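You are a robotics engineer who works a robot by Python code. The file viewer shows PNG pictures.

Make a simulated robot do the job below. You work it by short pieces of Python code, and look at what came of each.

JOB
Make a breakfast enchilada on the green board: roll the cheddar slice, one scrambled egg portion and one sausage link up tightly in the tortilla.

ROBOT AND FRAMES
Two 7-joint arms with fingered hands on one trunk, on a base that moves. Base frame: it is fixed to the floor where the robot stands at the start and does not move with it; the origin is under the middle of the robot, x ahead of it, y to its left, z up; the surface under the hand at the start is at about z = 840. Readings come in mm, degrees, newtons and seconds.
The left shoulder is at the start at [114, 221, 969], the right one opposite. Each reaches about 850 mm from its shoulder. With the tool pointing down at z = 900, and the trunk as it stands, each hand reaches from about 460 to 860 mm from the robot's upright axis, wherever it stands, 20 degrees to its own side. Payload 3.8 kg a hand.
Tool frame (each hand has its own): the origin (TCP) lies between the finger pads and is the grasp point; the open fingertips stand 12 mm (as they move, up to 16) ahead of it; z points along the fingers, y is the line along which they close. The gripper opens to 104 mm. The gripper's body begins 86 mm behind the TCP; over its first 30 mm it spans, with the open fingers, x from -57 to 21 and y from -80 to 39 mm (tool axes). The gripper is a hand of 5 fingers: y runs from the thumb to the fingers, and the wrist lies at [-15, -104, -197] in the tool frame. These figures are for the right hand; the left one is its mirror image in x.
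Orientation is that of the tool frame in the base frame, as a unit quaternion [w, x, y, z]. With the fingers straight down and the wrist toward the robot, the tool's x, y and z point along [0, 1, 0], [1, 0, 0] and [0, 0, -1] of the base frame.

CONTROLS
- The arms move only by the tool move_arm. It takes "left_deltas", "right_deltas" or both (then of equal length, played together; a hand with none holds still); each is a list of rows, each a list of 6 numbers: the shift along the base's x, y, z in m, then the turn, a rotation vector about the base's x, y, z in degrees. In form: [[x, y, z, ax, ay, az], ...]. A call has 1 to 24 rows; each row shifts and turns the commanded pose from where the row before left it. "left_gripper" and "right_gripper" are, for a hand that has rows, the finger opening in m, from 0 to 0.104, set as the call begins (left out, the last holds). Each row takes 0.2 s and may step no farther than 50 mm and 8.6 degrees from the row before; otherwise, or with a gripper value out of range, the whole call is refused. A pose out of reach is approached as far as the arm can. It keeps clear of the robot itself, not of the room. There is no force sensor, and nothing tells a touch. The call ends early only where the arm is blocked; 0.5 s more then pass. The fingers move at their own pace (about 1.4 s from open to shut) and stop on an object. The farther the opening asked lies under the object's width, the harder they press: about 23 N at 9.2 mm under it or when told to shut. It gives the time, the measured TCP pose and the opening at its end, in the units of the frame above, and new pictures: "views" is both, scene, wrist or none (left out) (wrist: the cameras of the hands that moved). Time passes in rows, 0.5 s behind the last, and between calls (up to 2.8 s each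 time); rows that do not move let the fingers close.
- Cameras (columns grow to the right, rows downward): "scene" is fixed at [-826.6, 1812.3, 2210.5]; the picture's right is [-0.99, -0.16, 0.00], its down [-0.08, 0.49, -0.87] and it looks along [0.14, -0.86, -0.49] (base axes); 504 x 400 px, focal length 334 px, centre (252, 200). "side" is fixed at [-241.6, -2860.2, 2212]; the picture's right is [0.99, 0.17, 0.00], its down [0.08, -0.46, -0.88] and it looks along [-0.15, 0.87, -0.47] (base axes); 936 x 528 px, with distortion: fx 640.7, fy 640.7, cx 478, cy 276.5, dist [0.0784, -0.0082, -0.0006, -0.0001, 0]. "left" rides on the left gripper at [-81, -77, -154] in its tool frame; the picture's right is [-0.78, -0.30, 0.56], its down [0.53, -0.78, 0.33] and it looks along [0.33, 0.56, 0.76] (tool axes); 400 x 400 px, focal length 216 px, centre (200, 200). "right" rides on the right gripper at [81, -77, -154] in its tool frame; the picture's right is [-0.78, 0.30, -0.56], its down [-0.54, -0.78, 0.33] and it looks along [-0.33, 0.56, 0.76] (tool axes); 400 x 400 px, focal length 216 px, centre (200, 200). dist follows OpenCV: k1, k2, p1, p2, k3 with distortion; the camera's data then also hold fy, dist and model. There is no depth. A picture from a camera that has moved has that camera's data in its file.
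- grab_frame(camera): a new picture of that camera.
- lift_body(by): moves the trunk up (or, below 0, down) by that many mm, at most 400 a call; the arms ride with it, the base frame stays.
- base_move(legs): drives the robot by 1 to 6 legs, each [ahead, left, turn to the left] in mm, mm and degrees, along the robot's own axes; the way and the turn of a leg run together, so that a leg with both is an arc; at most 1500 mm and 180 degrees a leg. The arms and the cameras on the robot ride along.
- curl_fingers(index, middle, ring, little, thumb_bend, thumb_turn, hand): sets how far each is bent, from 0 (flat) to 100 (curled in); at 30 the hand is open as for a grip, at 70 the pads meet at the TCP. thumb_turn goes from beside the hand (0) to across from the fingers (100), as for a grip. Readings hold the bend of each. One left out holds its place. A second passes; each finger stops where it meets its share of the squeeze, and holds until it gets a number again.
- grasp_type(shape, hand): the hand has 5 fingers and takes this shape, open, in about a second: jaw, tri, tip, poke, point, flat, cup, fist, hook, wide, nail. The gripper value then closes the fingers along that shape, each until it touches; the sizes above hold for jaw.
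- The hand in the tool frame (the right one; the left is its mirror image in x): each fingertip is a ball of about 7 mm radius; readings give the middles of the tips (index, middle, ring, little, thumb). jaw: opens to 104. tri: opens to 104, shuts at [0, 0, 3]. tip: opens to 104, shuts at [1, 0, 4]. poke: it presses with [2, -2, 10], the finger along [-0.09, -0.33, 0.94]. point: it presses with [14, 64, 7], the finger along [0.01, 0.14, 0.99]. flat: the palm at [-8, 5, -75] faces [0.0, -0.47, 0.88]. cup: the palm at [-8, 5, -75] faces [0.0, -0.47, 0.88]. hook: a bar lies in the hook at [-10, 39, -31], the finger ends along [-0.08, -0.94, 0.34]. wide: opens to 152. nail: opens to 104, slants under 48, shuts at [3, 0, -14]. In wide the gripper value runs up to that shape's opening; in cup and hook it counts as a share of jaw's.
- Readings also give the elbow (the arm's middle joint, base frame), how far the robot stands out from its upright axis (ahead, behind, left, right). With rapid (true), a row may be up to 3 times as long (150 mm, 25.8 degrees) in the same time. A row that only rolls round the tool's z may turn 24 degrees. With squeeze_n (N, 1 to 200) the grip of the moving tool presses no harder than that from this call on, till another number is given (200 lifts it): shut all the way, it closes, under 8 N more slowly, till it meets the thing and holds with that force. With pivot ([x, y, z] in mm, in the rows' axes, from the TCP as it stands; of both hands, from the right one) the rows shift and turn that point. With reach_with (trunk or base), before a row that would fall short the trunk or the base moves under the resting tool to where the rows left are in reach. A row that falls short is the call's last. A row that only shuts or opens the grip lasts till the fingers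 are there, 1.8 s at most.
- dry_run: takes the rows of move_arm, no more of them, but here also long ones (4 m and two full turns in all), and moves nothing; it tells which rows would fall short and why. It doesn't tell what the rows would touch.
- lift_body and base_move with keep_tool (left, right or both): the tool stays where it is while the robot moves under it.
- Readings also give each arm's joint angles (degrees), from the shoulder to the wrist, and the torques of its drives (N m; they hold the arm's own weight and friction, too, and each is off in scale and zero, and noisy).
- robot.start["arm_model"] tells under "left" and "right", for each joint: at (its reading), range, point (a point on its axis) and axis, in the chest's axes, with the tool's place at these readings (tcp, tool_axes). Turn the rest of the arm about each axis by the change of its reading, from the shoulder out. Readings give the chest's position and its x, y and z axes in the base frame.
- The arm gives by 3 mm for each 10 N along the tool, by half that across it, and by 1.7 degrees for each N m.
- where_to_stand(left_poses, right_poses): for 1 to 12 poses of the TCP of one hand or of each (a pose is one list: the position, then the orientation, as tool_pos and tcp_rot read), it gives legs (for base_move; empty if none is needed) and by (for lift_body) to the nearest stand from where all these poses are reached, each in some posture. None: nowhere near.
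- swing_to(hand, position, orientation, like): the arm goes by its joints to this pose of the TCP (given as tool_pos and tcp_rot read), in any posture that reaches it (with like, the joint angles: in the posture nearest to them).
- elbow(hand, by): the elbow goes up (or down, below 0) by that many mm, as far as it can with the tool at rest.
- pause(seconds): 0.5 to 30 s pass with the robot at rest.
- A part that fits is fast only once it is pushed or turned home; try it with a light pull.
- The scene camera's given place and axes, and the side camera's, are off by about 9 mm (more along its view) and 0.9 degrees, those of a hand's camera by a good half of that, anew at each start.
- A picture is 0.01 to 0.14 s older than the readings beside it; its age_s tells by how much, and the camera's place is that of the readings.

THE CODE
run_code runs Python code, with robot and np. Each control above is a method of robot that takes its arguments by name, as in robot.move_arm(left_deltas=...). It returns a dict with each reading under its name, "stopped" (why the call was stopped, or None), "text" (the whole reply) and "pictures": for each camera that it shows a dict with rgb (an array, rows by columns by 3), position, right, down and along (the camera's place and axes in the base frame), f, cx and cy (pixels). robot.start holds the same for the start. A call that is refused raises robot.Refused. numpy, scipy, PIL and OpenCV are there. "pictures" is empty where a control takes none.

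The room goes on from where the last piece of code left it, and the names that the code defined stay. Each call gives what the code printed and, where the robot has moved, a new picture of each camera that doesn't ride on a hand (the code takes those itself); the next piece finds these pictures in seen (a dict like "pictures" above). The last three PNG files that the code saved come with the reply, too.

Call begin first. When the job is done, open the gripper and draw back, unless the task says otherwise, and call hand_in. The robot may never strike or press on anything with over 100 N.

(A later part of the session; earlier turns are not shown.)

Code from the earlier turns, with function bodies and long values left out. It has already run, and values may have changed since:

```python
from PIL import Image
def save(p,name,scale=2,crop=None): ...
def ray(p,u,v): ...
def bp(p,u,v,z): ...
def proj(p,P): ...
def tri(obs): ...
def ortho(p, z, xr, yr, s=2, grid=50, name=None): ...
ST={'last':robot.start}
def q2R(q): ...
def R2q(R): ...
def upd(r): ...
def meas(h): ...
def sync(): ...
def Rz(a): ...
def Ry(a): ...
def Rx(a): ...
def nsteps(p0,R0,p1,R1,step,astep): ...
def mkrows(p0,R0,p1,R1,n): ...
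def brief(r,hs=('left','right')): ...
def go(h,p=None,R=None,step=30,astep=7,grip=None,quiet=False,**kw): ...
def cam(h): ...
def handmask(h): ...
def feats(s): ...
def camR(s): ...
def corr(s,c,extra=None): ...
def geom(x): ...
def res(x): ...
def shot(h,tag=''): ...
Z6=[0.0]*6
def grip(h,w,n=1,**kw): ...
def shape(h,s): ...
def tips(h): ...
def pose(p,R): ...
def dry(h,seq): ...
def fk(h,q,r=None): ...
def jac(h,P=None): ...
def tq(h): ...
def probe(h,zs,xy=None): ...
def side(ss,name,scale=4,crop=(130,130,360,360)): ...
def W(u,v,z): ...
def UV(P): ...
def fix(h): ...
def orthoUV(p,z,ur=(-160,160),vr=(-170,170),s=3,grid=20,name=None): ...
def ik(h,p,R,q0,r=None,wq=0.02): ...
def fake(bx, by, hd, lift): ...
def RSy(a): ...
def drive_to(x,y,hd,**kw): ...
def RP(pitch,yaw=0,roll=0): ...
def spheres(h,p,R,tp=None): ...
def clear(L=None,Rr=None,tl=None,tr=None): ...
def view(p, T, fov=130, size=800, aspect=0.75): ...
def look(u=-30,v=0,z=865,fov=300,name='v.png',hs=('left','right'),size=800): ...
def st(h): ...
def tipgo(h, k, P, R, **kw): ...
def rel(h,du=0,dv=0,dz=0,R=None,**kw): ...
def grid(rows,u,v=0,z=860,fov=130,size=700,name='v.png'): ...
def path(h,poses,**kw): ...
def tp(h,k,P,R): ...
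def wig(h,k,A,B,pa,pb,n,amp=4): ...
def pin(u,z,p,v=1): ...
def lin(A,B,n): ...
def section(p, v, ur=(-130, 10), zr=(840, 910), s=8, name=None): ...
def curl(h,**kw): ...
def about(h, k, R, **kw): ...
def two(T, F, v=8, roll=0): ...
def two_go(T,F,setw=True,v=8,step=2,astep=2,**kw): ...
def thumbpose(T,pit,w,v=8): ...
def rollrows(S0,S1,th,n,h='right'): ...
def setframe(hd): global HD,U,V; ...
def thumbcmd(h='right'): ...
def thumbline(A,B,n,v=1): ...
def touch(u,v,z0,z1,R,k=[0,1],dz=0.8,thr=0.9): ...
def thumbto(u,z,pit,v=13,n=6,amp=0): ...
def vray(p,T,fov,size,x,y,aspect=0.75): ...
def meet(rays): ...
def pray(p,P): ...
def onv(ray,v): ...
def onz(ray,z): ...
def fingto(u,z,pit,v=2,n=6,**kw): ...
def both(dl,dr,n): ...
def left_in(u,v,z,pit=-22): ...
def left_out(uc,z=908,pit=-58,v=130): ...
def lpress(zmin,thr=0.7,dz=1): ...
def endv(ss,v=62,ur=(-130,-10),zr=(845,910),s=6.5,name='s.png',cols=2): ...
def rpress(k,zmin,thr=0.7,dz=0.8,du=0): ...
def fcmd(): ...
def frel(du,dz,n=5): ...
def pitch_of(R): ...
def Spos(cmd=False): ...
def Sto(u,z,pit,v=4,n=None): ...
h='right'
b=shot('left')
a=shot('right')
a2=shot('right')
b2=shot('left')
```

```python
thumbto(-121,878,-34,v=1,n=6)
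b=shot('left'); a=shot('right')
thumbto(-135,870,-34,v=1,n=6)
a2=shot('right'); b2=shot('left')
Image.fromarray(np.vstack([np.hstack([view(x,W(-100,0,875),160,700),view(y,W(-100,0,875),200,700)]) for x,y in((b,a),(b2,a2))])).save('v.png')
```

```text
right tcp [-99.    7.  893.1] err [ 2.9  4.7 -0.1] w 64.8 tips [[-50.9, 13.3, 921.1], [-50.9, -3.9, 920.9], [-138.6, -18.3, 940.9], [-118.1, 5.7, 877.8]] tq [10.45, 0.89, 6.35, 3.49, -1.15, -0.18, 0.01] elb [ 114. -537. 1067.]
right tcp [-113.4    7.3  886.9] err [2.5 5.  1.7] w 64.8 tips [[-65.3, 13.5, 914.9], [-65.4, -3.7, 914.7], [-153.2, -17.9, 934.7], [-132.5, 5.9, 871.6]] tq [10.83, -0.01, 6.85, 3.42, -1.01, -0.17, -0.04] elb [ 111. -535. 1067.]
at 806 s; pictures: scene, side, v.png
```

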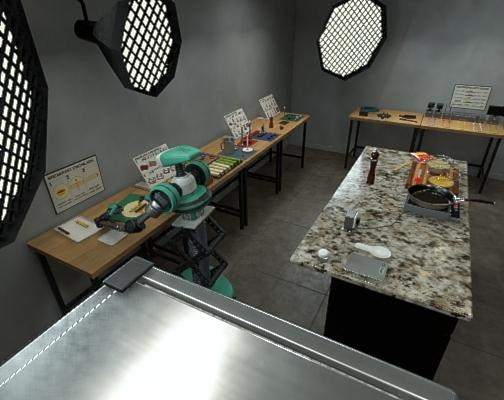

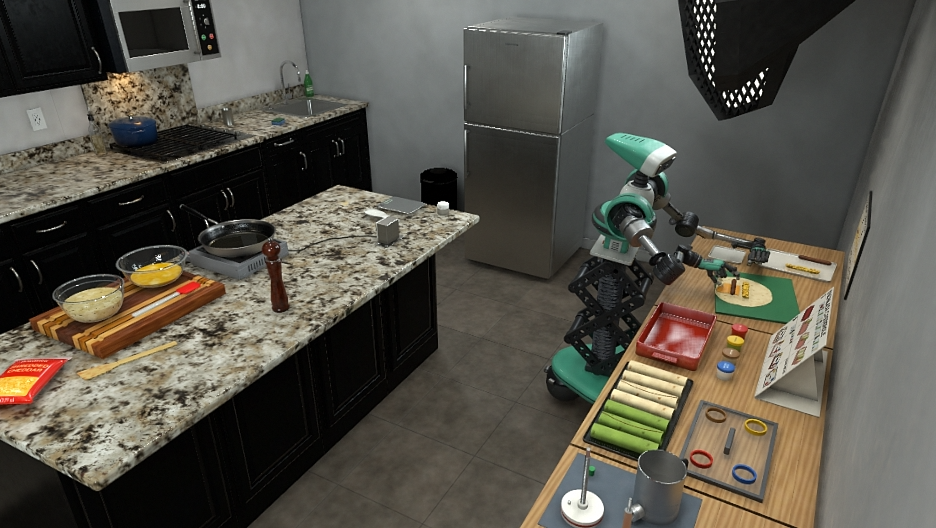

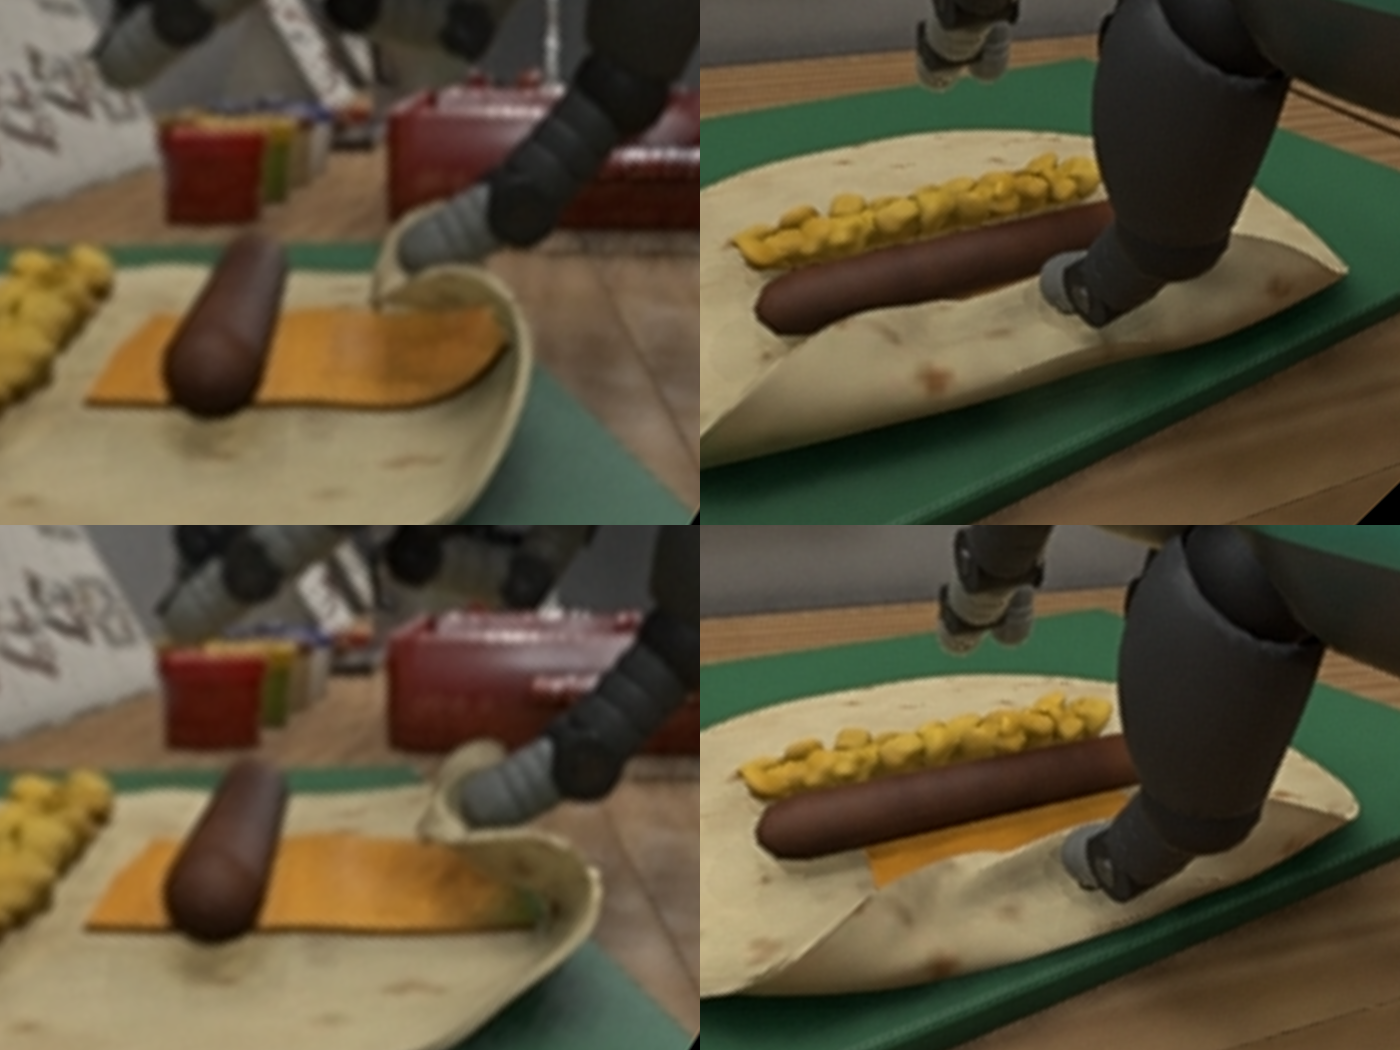

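```python
thumbto(-137,872,-12,v=1,n=10)
a=shot('right'); b=shot('left')
thumbto(-137,872,-3,v=1,n=5)
a2=shot('right'); b2=shot('left')
Image.fromarray(np.vstack([np.hstack([view(x,W(-90,0,875),160,700),view(y,W(-90,0,870),200,700)]) for x,y in((b,a),(b2,a2))])).save('v.png')
```

```text
right tcp [-110.4    6.8  880.5] err [3.1 4.5 1.6] w 64.8 tips [[-55.4, 13.0, 888.4], [-55.5, -4.2, 888.3], [-129.4, -18.4, 939.7], [-133.9, 5.4, 873.5]] tq [12.12, 0.0, 7.3, 2.38, -0.87, -0.1, -0.05] elb [ 120. -535. 1090.]
right tcp [-108.4    5.6  875.9] err [4.4 3.3 0.7] w 64.8 tips [[-52.7, 11.8, 875.2], [-52.9, -5.4, 875.0], [-117.9, -19.7, 937.3], [-132.6, 4.3, 872.6]] tq [12.57, -0.07, 7.59, 2.22, -0.69, 0.1, -0.06] elb [ 128. -532. 1094.]
at 810 s; pictures: scene, side, v.png
```

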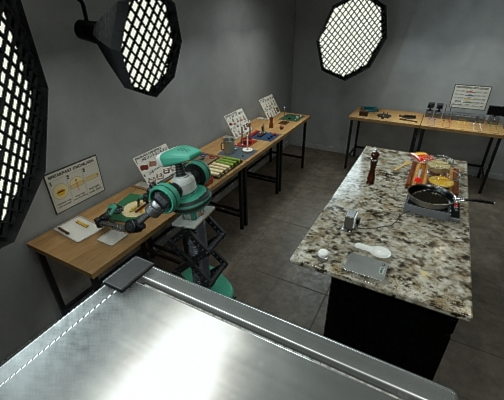

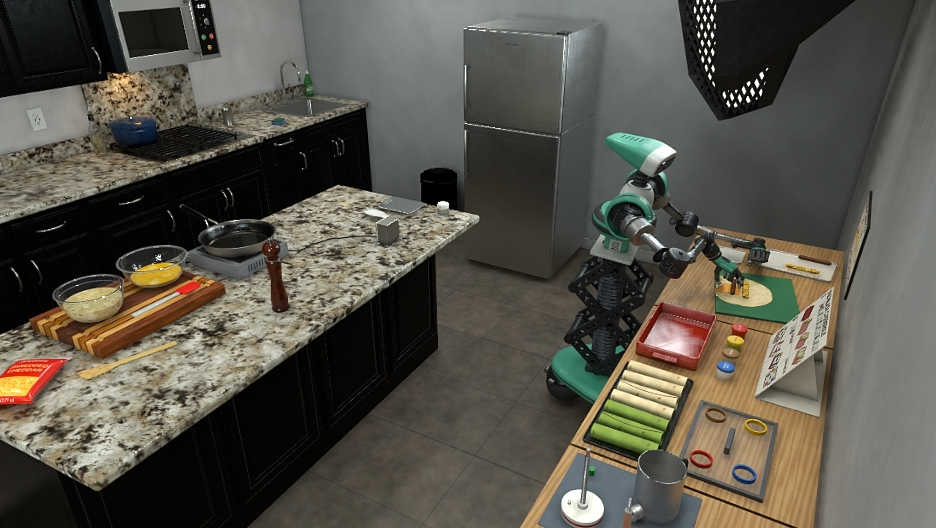

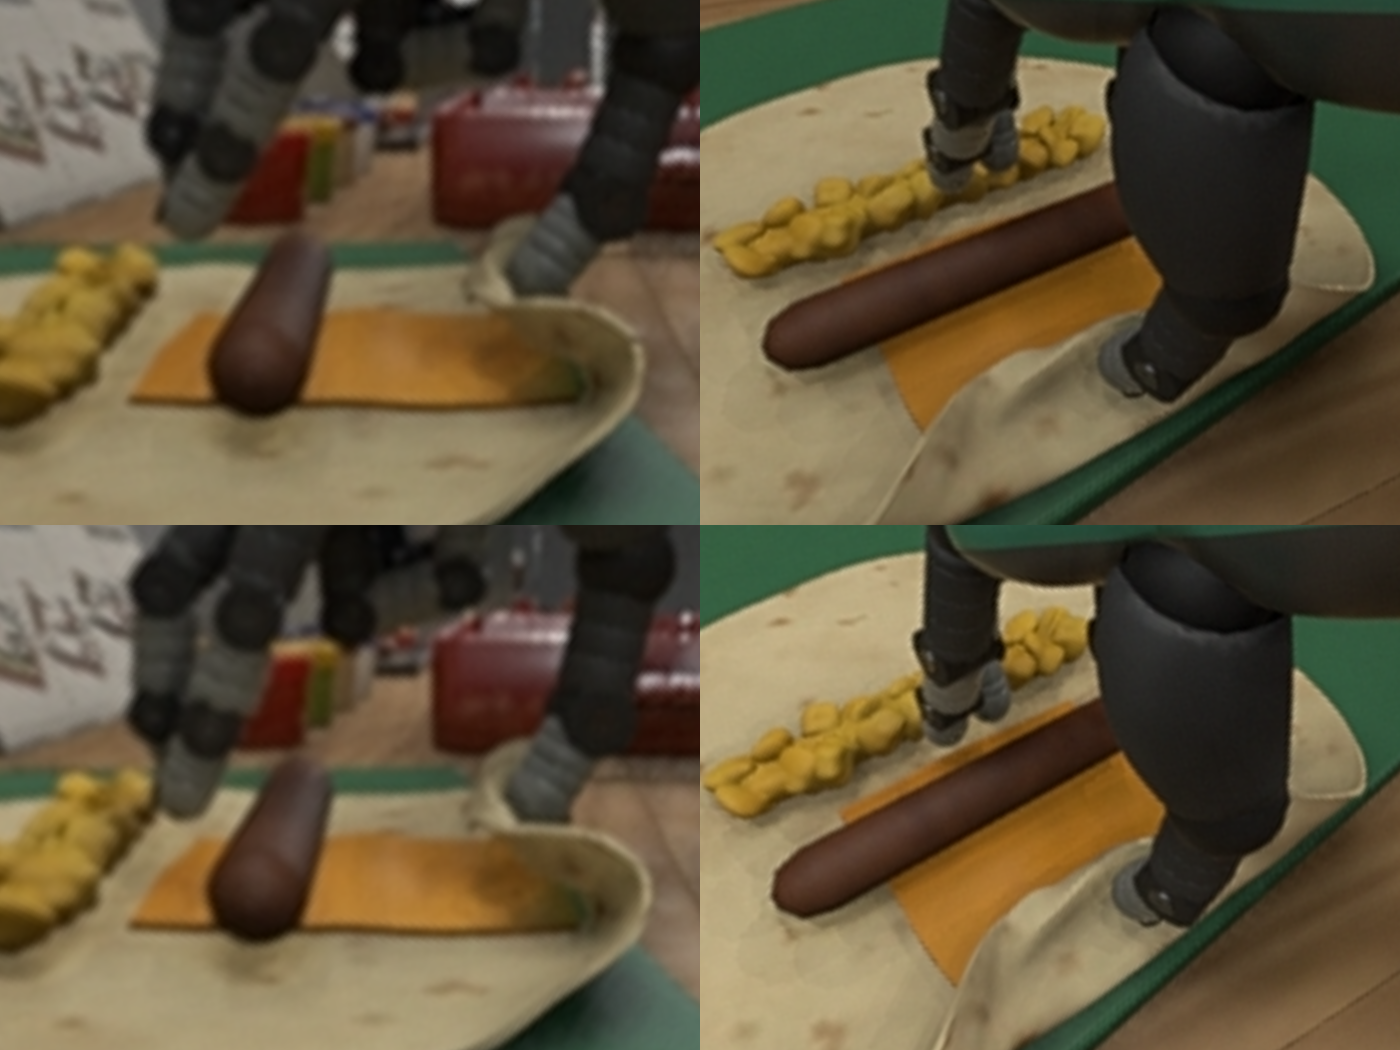

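```python
thumbto(-137,872,1,v=1,n=3)
curl(h,index=41,middle=41); upd(robot.pause(seconds=0.5)); st(h)
a=shot('right'); b=shot('left')
curl(h,index=48,middle=48); upd(robot.pause(seconds=0.5)); st(h)
a2=shot('right'); b2=shot('left')
Image.fromarray(np.vstack([np.hstack([view(x,W(-90,0,875),160,700),view(y,W(-90,0,870),200,700)]) for x,y in((b,a),(b2,a2))])).save('v.png')
print(ST['last']['right_fingertips'],ST['last']['right_bend'])
```

```text
right tcp [-108.7    6.1  874.5] err [3.9 3.8 1. ] w 64.8 tips [[-53.2, 12.4, 870.0], [-53.4, -4.8, 869.8], [-113.9, -19.3, 936.4], [-133.1, 4.7, 872.9]] tq [12.35, 0.64, 7.87, 2.15, -0.68, 0.14, -0.02] elb [ 131. -534. 1093.]
right tcp [-108.5    6.   874.7] err [4.  3.7 1.2] w 64.9 tips [[-53.1, 12.3, 870.2], [-62.8, -5.1, 870.4], [-113.8, -19.4, 936.6], [-133.0, 4.6, 873.1]] tq [12.3, 0.35, 7.33, 2.47, -0.49, 0.1, 0.05] elb [ 131. -534. 1093.]
right tcp [-108.7    6.1  874.7] err [3.9 3.8 1.2] w 65.5 tips [[-53.9, 13.1, 870.7], [-69.4, -4.4, 869.1], [-113.9, -19.3, 936.6], [-133.1, 4.7, 873.1]] tq [12.62, 0.36, 7.14, 2.19, -0.51, 0.05, -0.02] elb [ 131. -534. 1093.]
[[6.7, 54.8, 3.4], [-10.7, 39.3, 5.1], [-25.1, -6.1, -61.9], [-35.5, -7.6, -67.6], [-1.3, -24.4, 1.9]] [33.0, 46.0, 100.0, 100.0, 53.0, 100.0]
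at 814 s; pictures: scene, side, v.png
```

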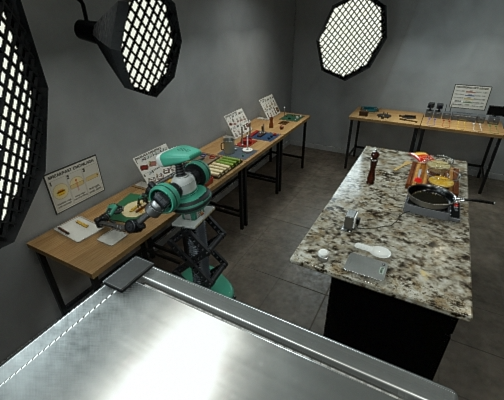

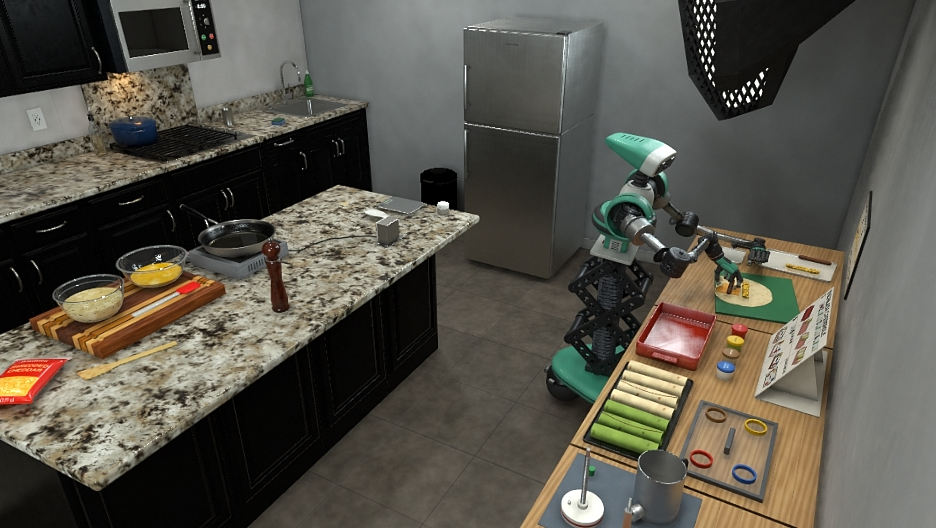

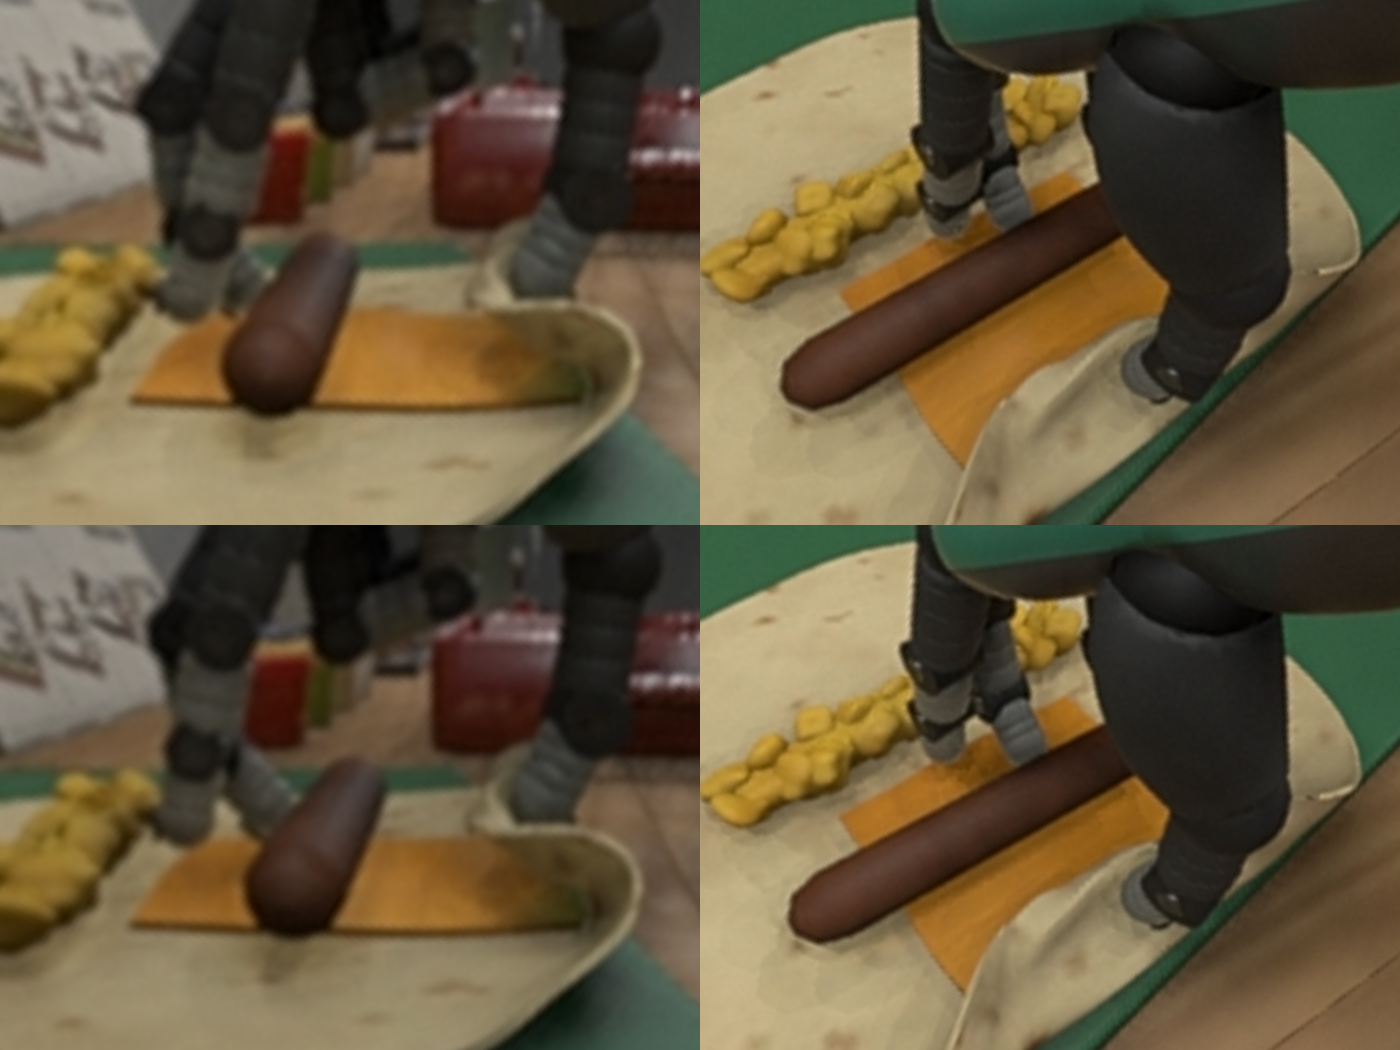

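```python
r=curl(h,index=48); print(r['text'][:200]); st(h); print(ST['last']['right_fingertips'],ST['last']['right_bend'])
upd(robot.pause(seconds=1)); st(h); print(ST['last']['right_fingertips'],ST['last']['right_bend'])
a2=shot('right'); b2=shot('left')
Image.fromarray(np.vstack([np.hstack([view(x,W(-90,0,875),160,700),view(y,W(-90,0,870),200,700)]) for x,y in((b2,a2),)])).save('v.png')
orthoUV(a2,866,ur=(-150,0),vr=(-80,100),s=4,grid=10,name='o.png');
```

```text
time_s: 815.4
left_tool_pos: [522.4, -147.5, 909.7]
left_tcp_rot: [0.484, 0.87, -0.084, -0.046]
left_grip_width: 0.2
left_shape: fist
left_bend: [100.0, 100.0, 100.0, 100.0, 86.0, 85.0]
left_fingertip
right tcp [-108.7    6.1  874.7] err [3.9 3.8 1.2] w 62.9 tips [[-54.9, 13.4, 869.1], [-73.4, -5.1, 869.8], [-113.9, -19.3, 936.6], [-133.1, 4.7, 873.1]] tq [12.31, 0.29, 7.46, 2.05, -0.55, 0.03, 0.05] elb [ 131. -534. 1093.]
[[7.0, 53.9, 5.0], [-11.4, 35.3, 4.4], [-25.1, -6.1, -61.9], [-35.5, -7.6, -67.6], [-1.3, -24.4, 1.9]] [34.0, 48.0, 100.0, 100.0, 54.0, 100.0]
right tcp [-108.8    6.1  874.6] err [3.8 3.8 1.1] w 65.6 tips [[-54.2, 13.3, 870.6], [-73.5, -5.2, 869.8], [-114.2, -19.4, 936.4], [-133.2, 4.7, 872.9]] tq [12.75, -0.11, 7.71, 2.17, -0.68, 0.11, 0.01] elb [ 131. -534. 1093.]
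[[7.1, 54.6, 3.5], [-11.4, 35.3, 4.4], [-25.1, -6.1, -61.9], [-35.5, -7.6, -67.6], [-1.3, -24.4, 1.9]] [32.0, 49.0, 100.0, 100.0, 56.0, 100.0]
at 816 s; pictures: scene, side, v.png, o.png
```

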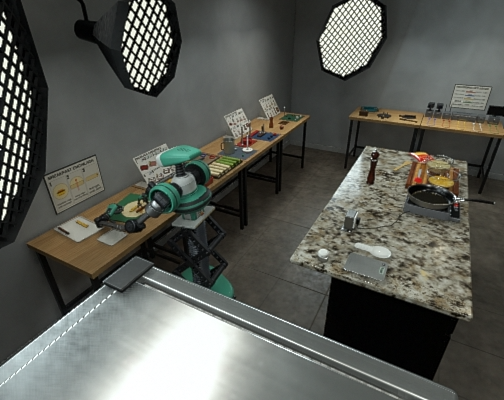

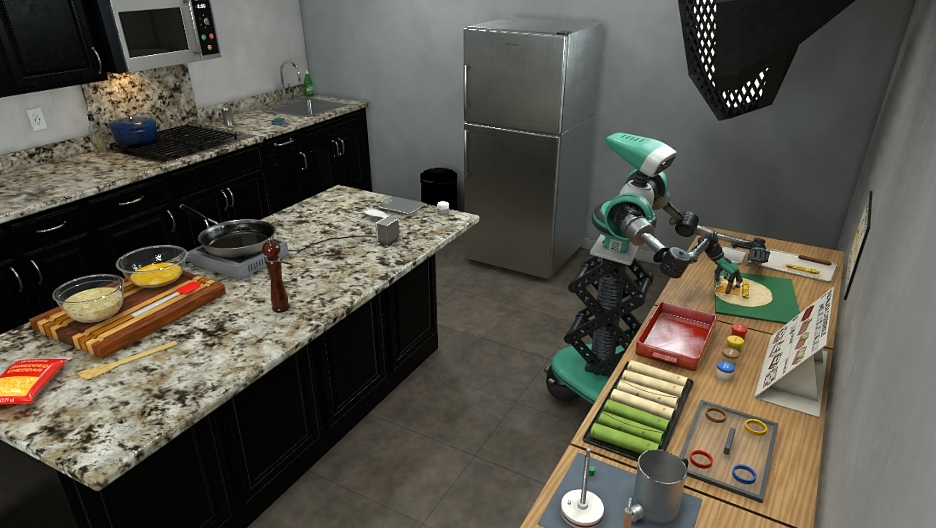

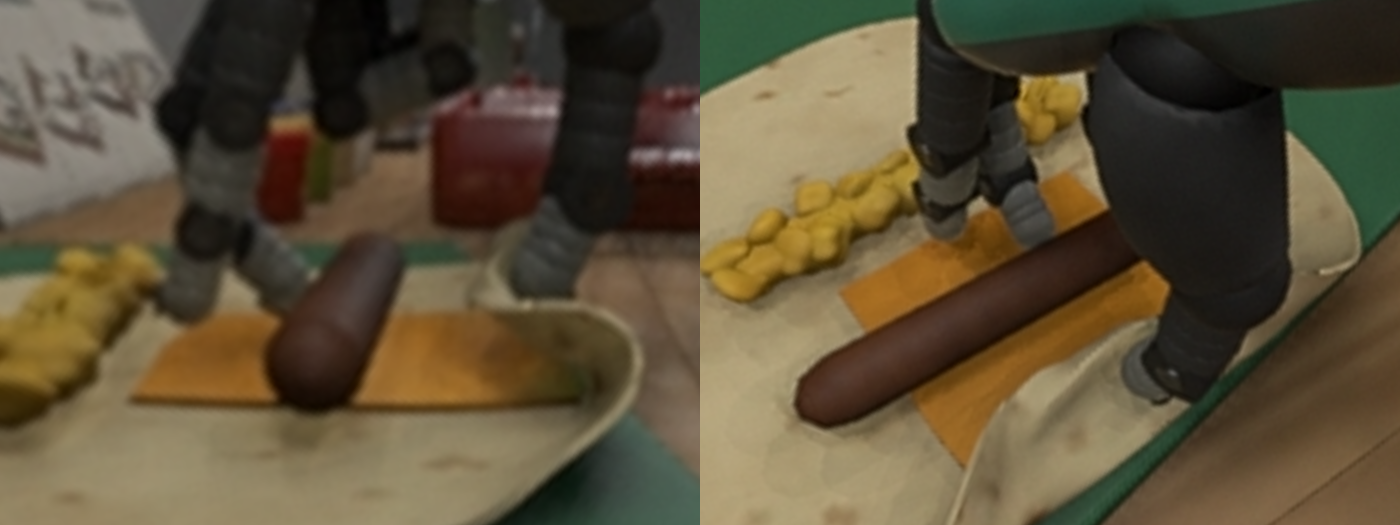

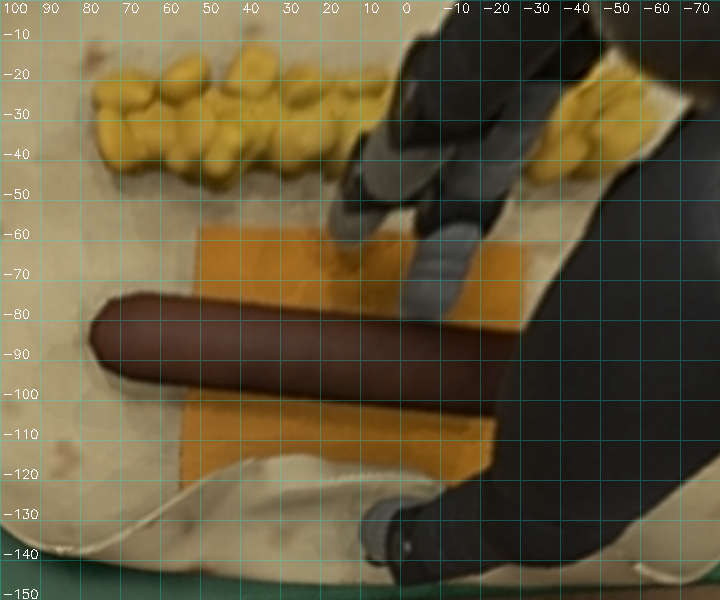

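```python
r=upd(robot.move_arm(right_deltas=[Z6],squeeze_n=8)); st(h); print(ST['last']['right_fingertips'],ST['last']['right_bend'])
r=curl(h,index=49); st(h); print(ST['last']['right_fingertips'],ST['last']['right_bend'])
upd(robot.pause(seconds=1)); st(h); print(ST['last']['right_fingertips'],ST['last']['right_bend'])
a2=shot('right'); b2=shot('left')
Image.fromarray(np.vstack([np.hstack([view(x,W(-90,0,875),160,700),view(y,W(-90,0,870),200,700)]) for x,y in((b2,a2),)])).save('v.png')
orthoUV(a2,866,ur=(-150,0),vr=(-80,100),s=4,grid=10,name='o.png');
```

```text
right tcp [-108.8    6.1  874.5] err [3.8 3.8 1. ] w 63.3 tips [[-56.3, 12.4, 869.4], [-73.5, -5.2, 869.7], [-114.2, -19.4, 936.3], [-133.2, 4.7, 872.8]] tq [12.68, 0.25, 7.62, 2.31, -0.69, 0.06, 0.01] elb [ 131. -534. 1093.]
[[6.2, 52.5, 4.7], [-11.4, 35.3, 4.4], [-25.1, -6.1, -61.9], [-35.5, -7.6, -67.6], [-1.3, -24.4, 1.9]] [33.0, 49.0, 100.0, 100.0, 56.0, 100.0]
right tcp [-108.8    6.1  874.5] err [3.8 3.8 1. ] w 63.3 tips [[-55.4, 12.3, 868.8], [-73.5, -5.2, 869.7], [-114.2, -19.4, 936.3], [-133.2, 4.7, 872.8]] tq [12.69, 0.01, 7.59, 2.12, -0.67, 0.08, -0.01] elb [ 131. -534. 1093.]
[[6.1, 53.4, 5.3], [-11.4, 35.3, 4.4], [-25.1, -6.1, -61.9], [-35.5, -7.6, -67.6], [-1.3, -24.4, 1.9]] [33.0, 49.0, 100.0, 100.0, 56.0, 100.0]
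right tcp [-108.8    6.1  874.5] err [3.8 3.8 1. ] w 63.9 tips [[-54.6, 12.7, 869.7], [-73.5, -5.2, 869.7], [-114.2, -19.4, 936.3], [-133.2, 4.7, 872.8]] tq [12.59, 0.13, 7.8, 2.22, -0.66, 0.07, -0.02] elb [ 131. -534. 1093.]
[[6.5, 54.2, 4.3], [-11.4, 35.3, 4.4], [-25.1, -6.1, -61.9], [-35.5, -7.6, -67.6], [-1.3, -24.4, 1.9]] [33.0, 49.0, 100.0, 100.0, 56.0, 100.0]
at 819 s; pictures: scene, side, v.png, o.png
```

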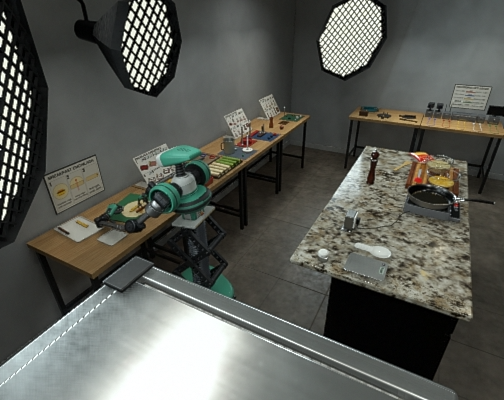

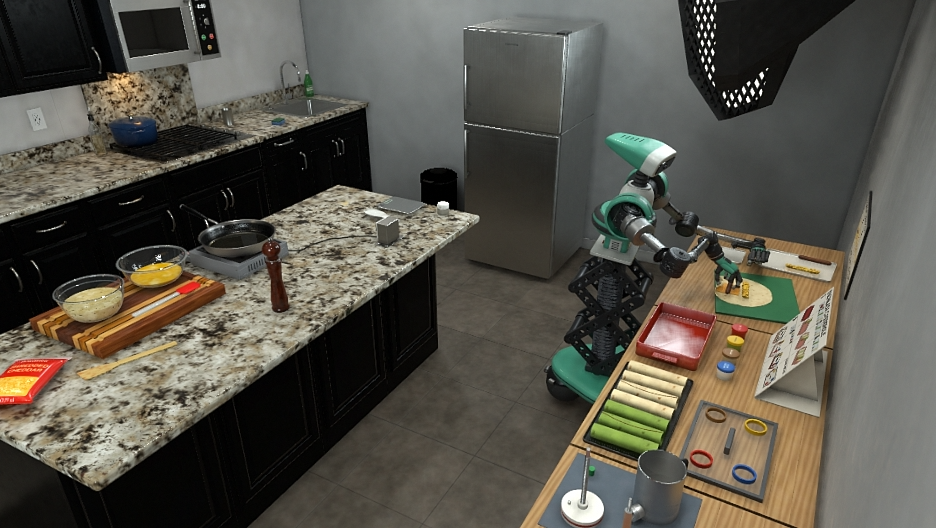

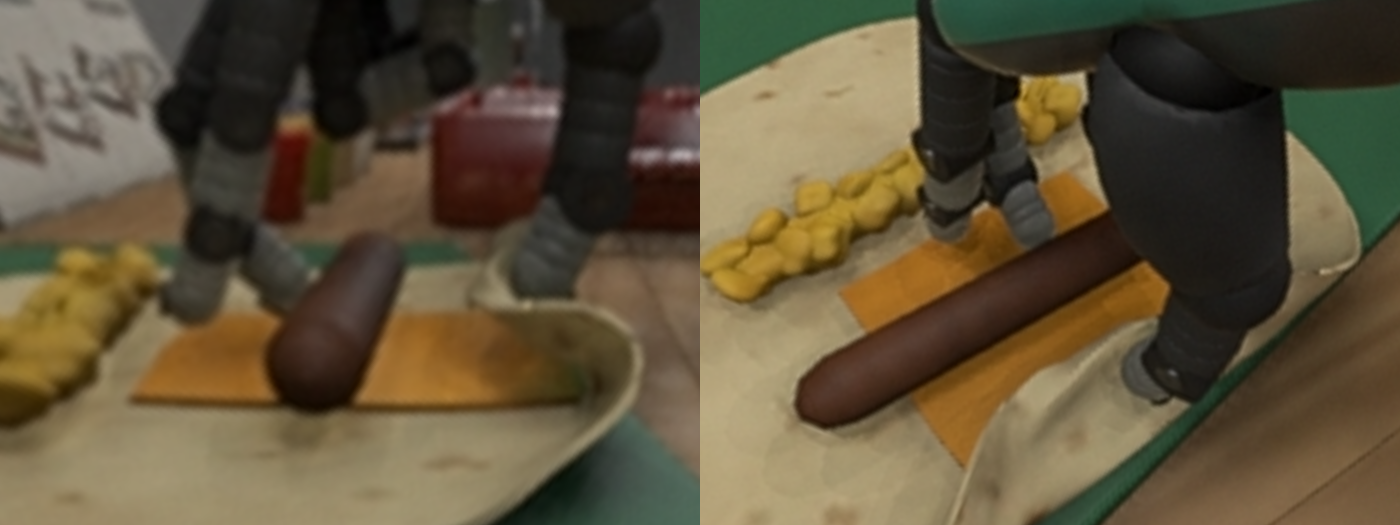

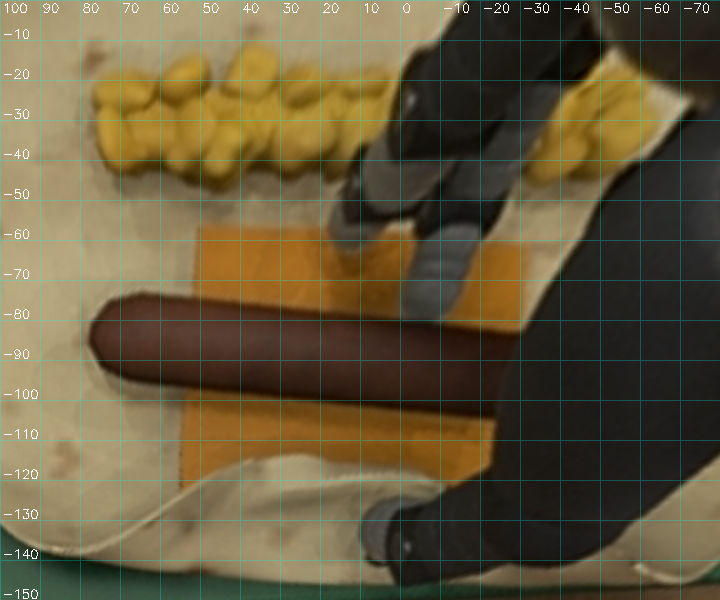

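```python
thumbto(-137,872,-20,v=1,n=8)
for kw in (dict(index=20,middle=20),dict(index=49,middle=49)):
    r=curl(h,**kw); print(ST['last']['right_fingertips'],ST['last']['right_bend'])
    upd(robot.pause(seconds=0.5)); print(ST['last']['right_fingertips'],ST['last']['right_bend'])
st(h)
a2=shot('right'); b2=shot('left')
Image.fromarray(np.vstack([np.hstack([view(x,W(-90,0,885),160,700),view(y,W(-90,0,880),200,700)]) for x,y in((b2,a2),)])).save('v.png')
```

```text
right tcp [-111.4    7.   884.4] err [3.3 4.7 2.3] w 62.6 tips [[-60.8, 13.4, 897.8], [-78.1, -3.8, 892.1], [-138.3, -18.4, 940.3], [-133.6, 5.6, 874.2]] tq [11.11, -0.01, 6.74, 2.65, -1.0, -0.08, 0.0] elb [ 114. -540. 1079.]
[[6.2, 52.1, 4.9], [-11.1, 54.3, 4.3], [-25.1, -6.1, -61.9], [-35.5, -7.6, -67.6], [-1.3, -24.4, 1.9]] [34.0, 34.0, 100.0, 100.0, 53.0, 100.0]
[[6.2, 52.1, 4.9], [-10.5, 63.1, 1.7], [-25.1, -6.1, -61.9], [-35.5, -7.6, -67.6], [-1.3, -24.4, 1.9]] [34.0, 28.0, 100.0, 100.0, 53.0, 100.0]
[[6.4, 53.2, 4.5], [-10.5, 44.0, 2.7], [-25.1, -6.1, -61.9], [-35.5, -7.6, -67.6], [-1.3, -24.4, 1.9]] [33.0, 42.0, 100.0, 100.0, 53.0, 100.0]
[[6.4, 53.2, 4.5], [-11.1, 36.6, 2.9], [-25.1, -6.1, -61.9], [-35.5, -7.6, -67.6], [-1.3, -24.4, 1.9]] [33.0, 47.0, 100.0, 100.0, 54.0, 100.0]
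right tcp [-111.5    7.2  884. ] err [3.2 4.9 1.9] w 63.3 tips [[-60.0, 13.8, 898.1], [-76.1, -3.8, 893.9], [-138.4, -18.2, 940.0], [-133.8, 5.8, 873.8]] tq [11.14, 0.2, 7.11, 2.98, -0.97, -0.11, 0.0] elb [ 114. -540. 1079.]
at 825 s; pictures: scene, side, v.png
```

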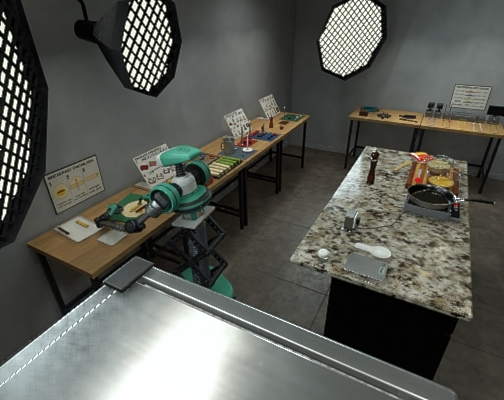

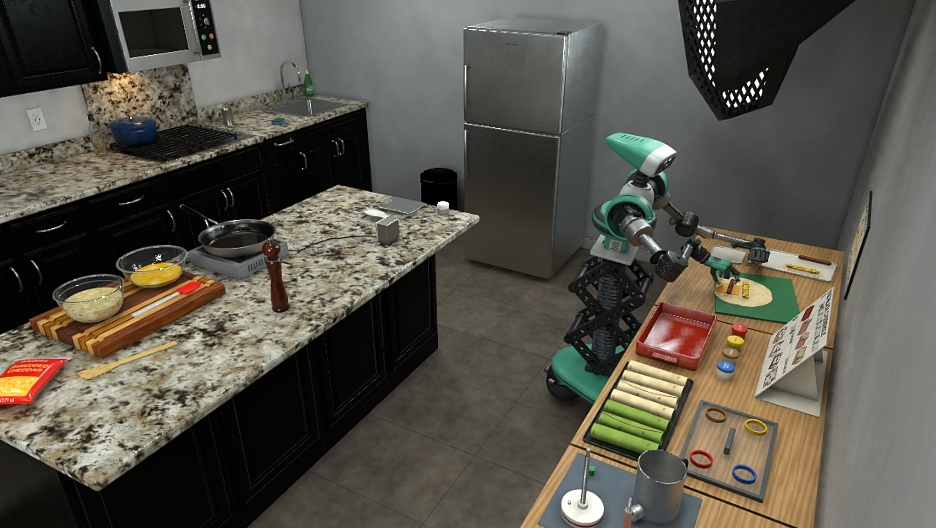

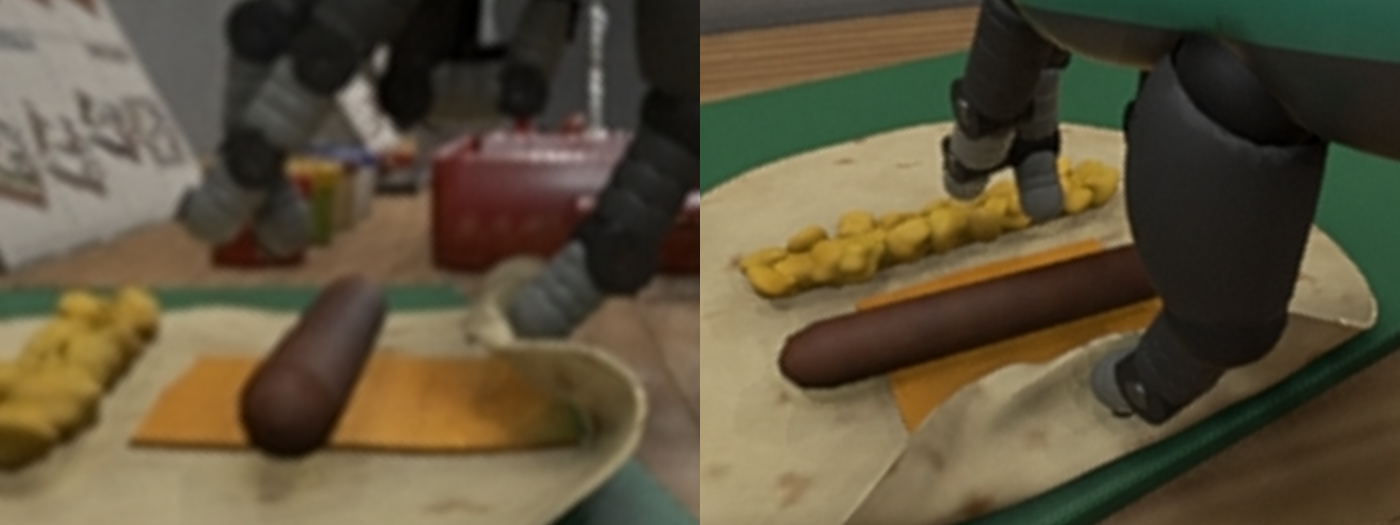

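```python
r=upd(robot.move_arm(right_deltas=[Z6],squeeze_n=20))
for kw in (dict(index=15,middle=15),dict(index=49,middle=49)):
    r=curl(h,**kw); print(ST['last']['right_fingertips'],ST['last']['right_bend'])
    upd(robot.pause(seconds=0.5)); print(ST['last']['right_fingertips'],ST['last']['right_bend'])
st(h)
a2=shot('right'); b2=shot('left')
Image.fromarray(np.vstack([np.hstack([view(x,W(-90,0,885),160,700),view(y,W(-90,0,880),200,700)]) for x,y in((b2,a2),)])).save('v.png')
```

```text
[[6.8, 60.4, 1.9], [-11.2, 73.8, -1.3], [-25.1, -6.1, -61.9], [-35.5, -7.6, -67.6], [-1.3, -24.4, 1.9]] [29.0, 22.0, 100.0, 100.0, 56.0, 100.0]
[[6.1, 65.4, -0.2], [-10.8, 82.3, -2.1], [-25.1, -6.1, -61.9], [-35.5, -7.6, -67.6], [-1.3, -24.4, 1.9]] [24.0, 16.0, 100.0, 100.0, 55.0, 100.0]
[[6.0, 40.4, 4.5], [-11.2, 41.6, 6.9], [-25.1, -6.1, -61.9], [-35.5, -7.6, -67.6], [-1.3, -24.4, 1.9]] [44.0, 42.0, 100.0, 100.0, 54.0, 100.0]
[[5.9, 35.1, 3.9], [-11.3, 34.8, 3.7], [-25.1, -6.1, -61.9], [-35.5, -7.6, -67.6], [-1.3, -24.4, 1.9]] [48.0, 48.0, 100.0, 100.0, 56.0, 100.0]
right tcp [-111.4    7.2  884. ] err [3.3 4.9 1.9] w 45.6 tips [[-77.1, 13.2, 892.4], [-77.4, -4.0, 892.5], [-138.3, -18.2, 940.0], [-133.7, 5.8, 873.8]] tq [11.3, 0.53, 6.85, 2.85, -1.0, -0.1, 0.0] elb [ 114. -540. 1079.]
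at 829 s; pictures: scene, side, v.png
```

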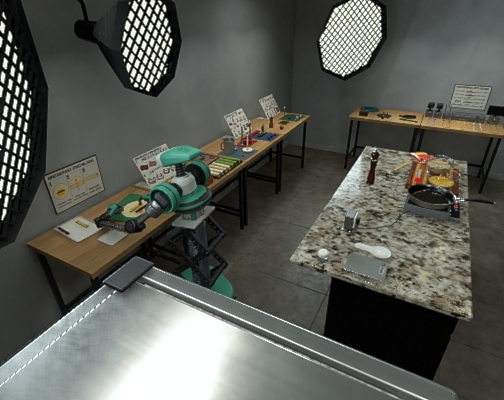

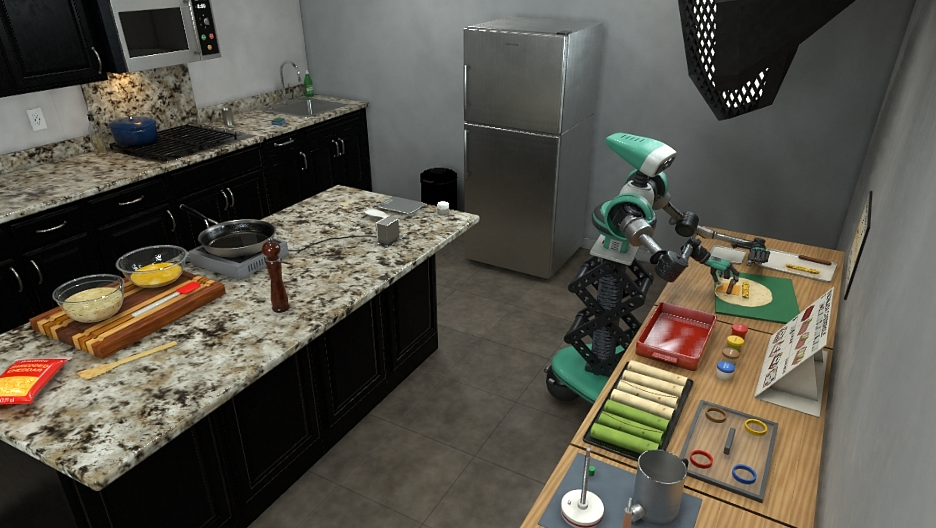

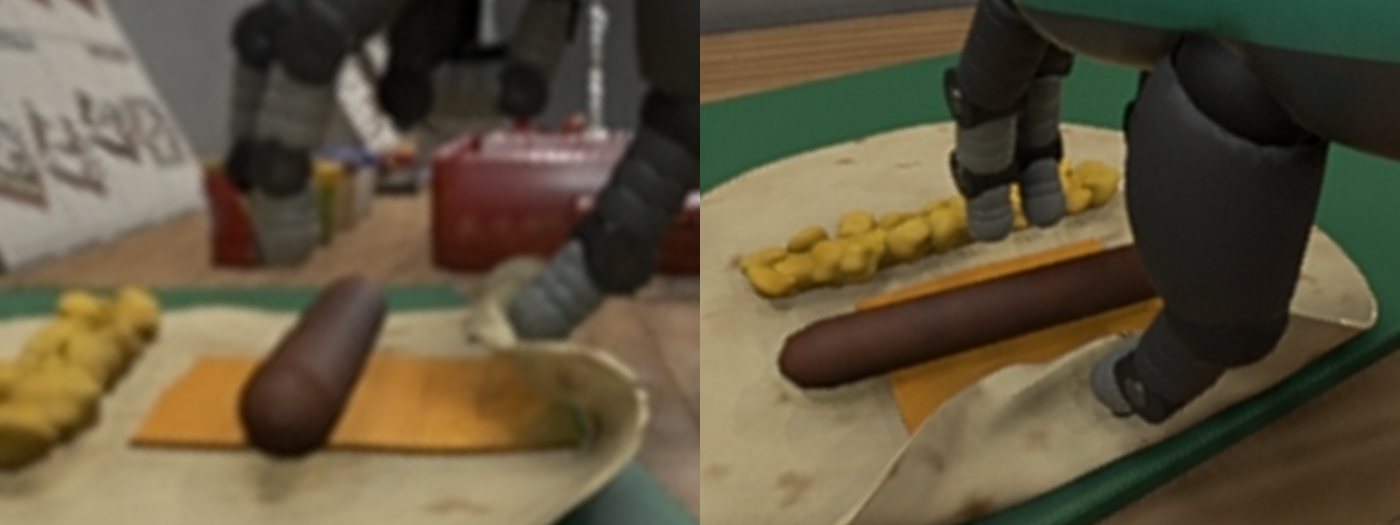

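```python
curl(h,index=20,middle=20); upd(robot.pause(seconds=0.5)); print(ST['last']['right_bend'])
thumbto(-143,872,-34,v=1,n=7)
a=shot('right'); b=shot('left')
thumbto(-152,866,-34,v=1,n=5)
a2=shot('right'); b2=shot('left')
Image.fromarray(np.vstack([np.hstack([view(x,W(-110,0,875),160,700),view(y,W(-120,0,870),200,700)]) for x,y in((b,a),(b2,a2))])).save('v.png')
```

```text
[20.0, 20.0, 100.0, 100.0, 52.0, 100.0]
right tcp [-122.5    6.3  888.7] err [1.4 4.  1.5] w 82.4 tips [[-65.1, 13.1, 932.7], [-60.2, -4.3, 931.5], [-162.2, -19.1, 936.4], [-141.6, 5.0, 873.4]] tq [9.96, 0.61, 6.1, 3.88, -1.16, -0.33, -0.04] elb [ 108. -536. 1063.]
right tcp [-128.7    6.6  882.5] err [4.1 4.3 1.3] w 82.4 tips [[-71.3, 13.3, 926.4], [-66.4, -4.0, 925.2], [-168.4, -18.8, 930.3], [-147.8, 5.2, 867.2]] tq [9.87, -0.25, 6.25, 3.85, -1.15, -0.33, 0.05] elb [ 104. -538. 1064.]
at 834 s; pictures: scene, side, v.png
```

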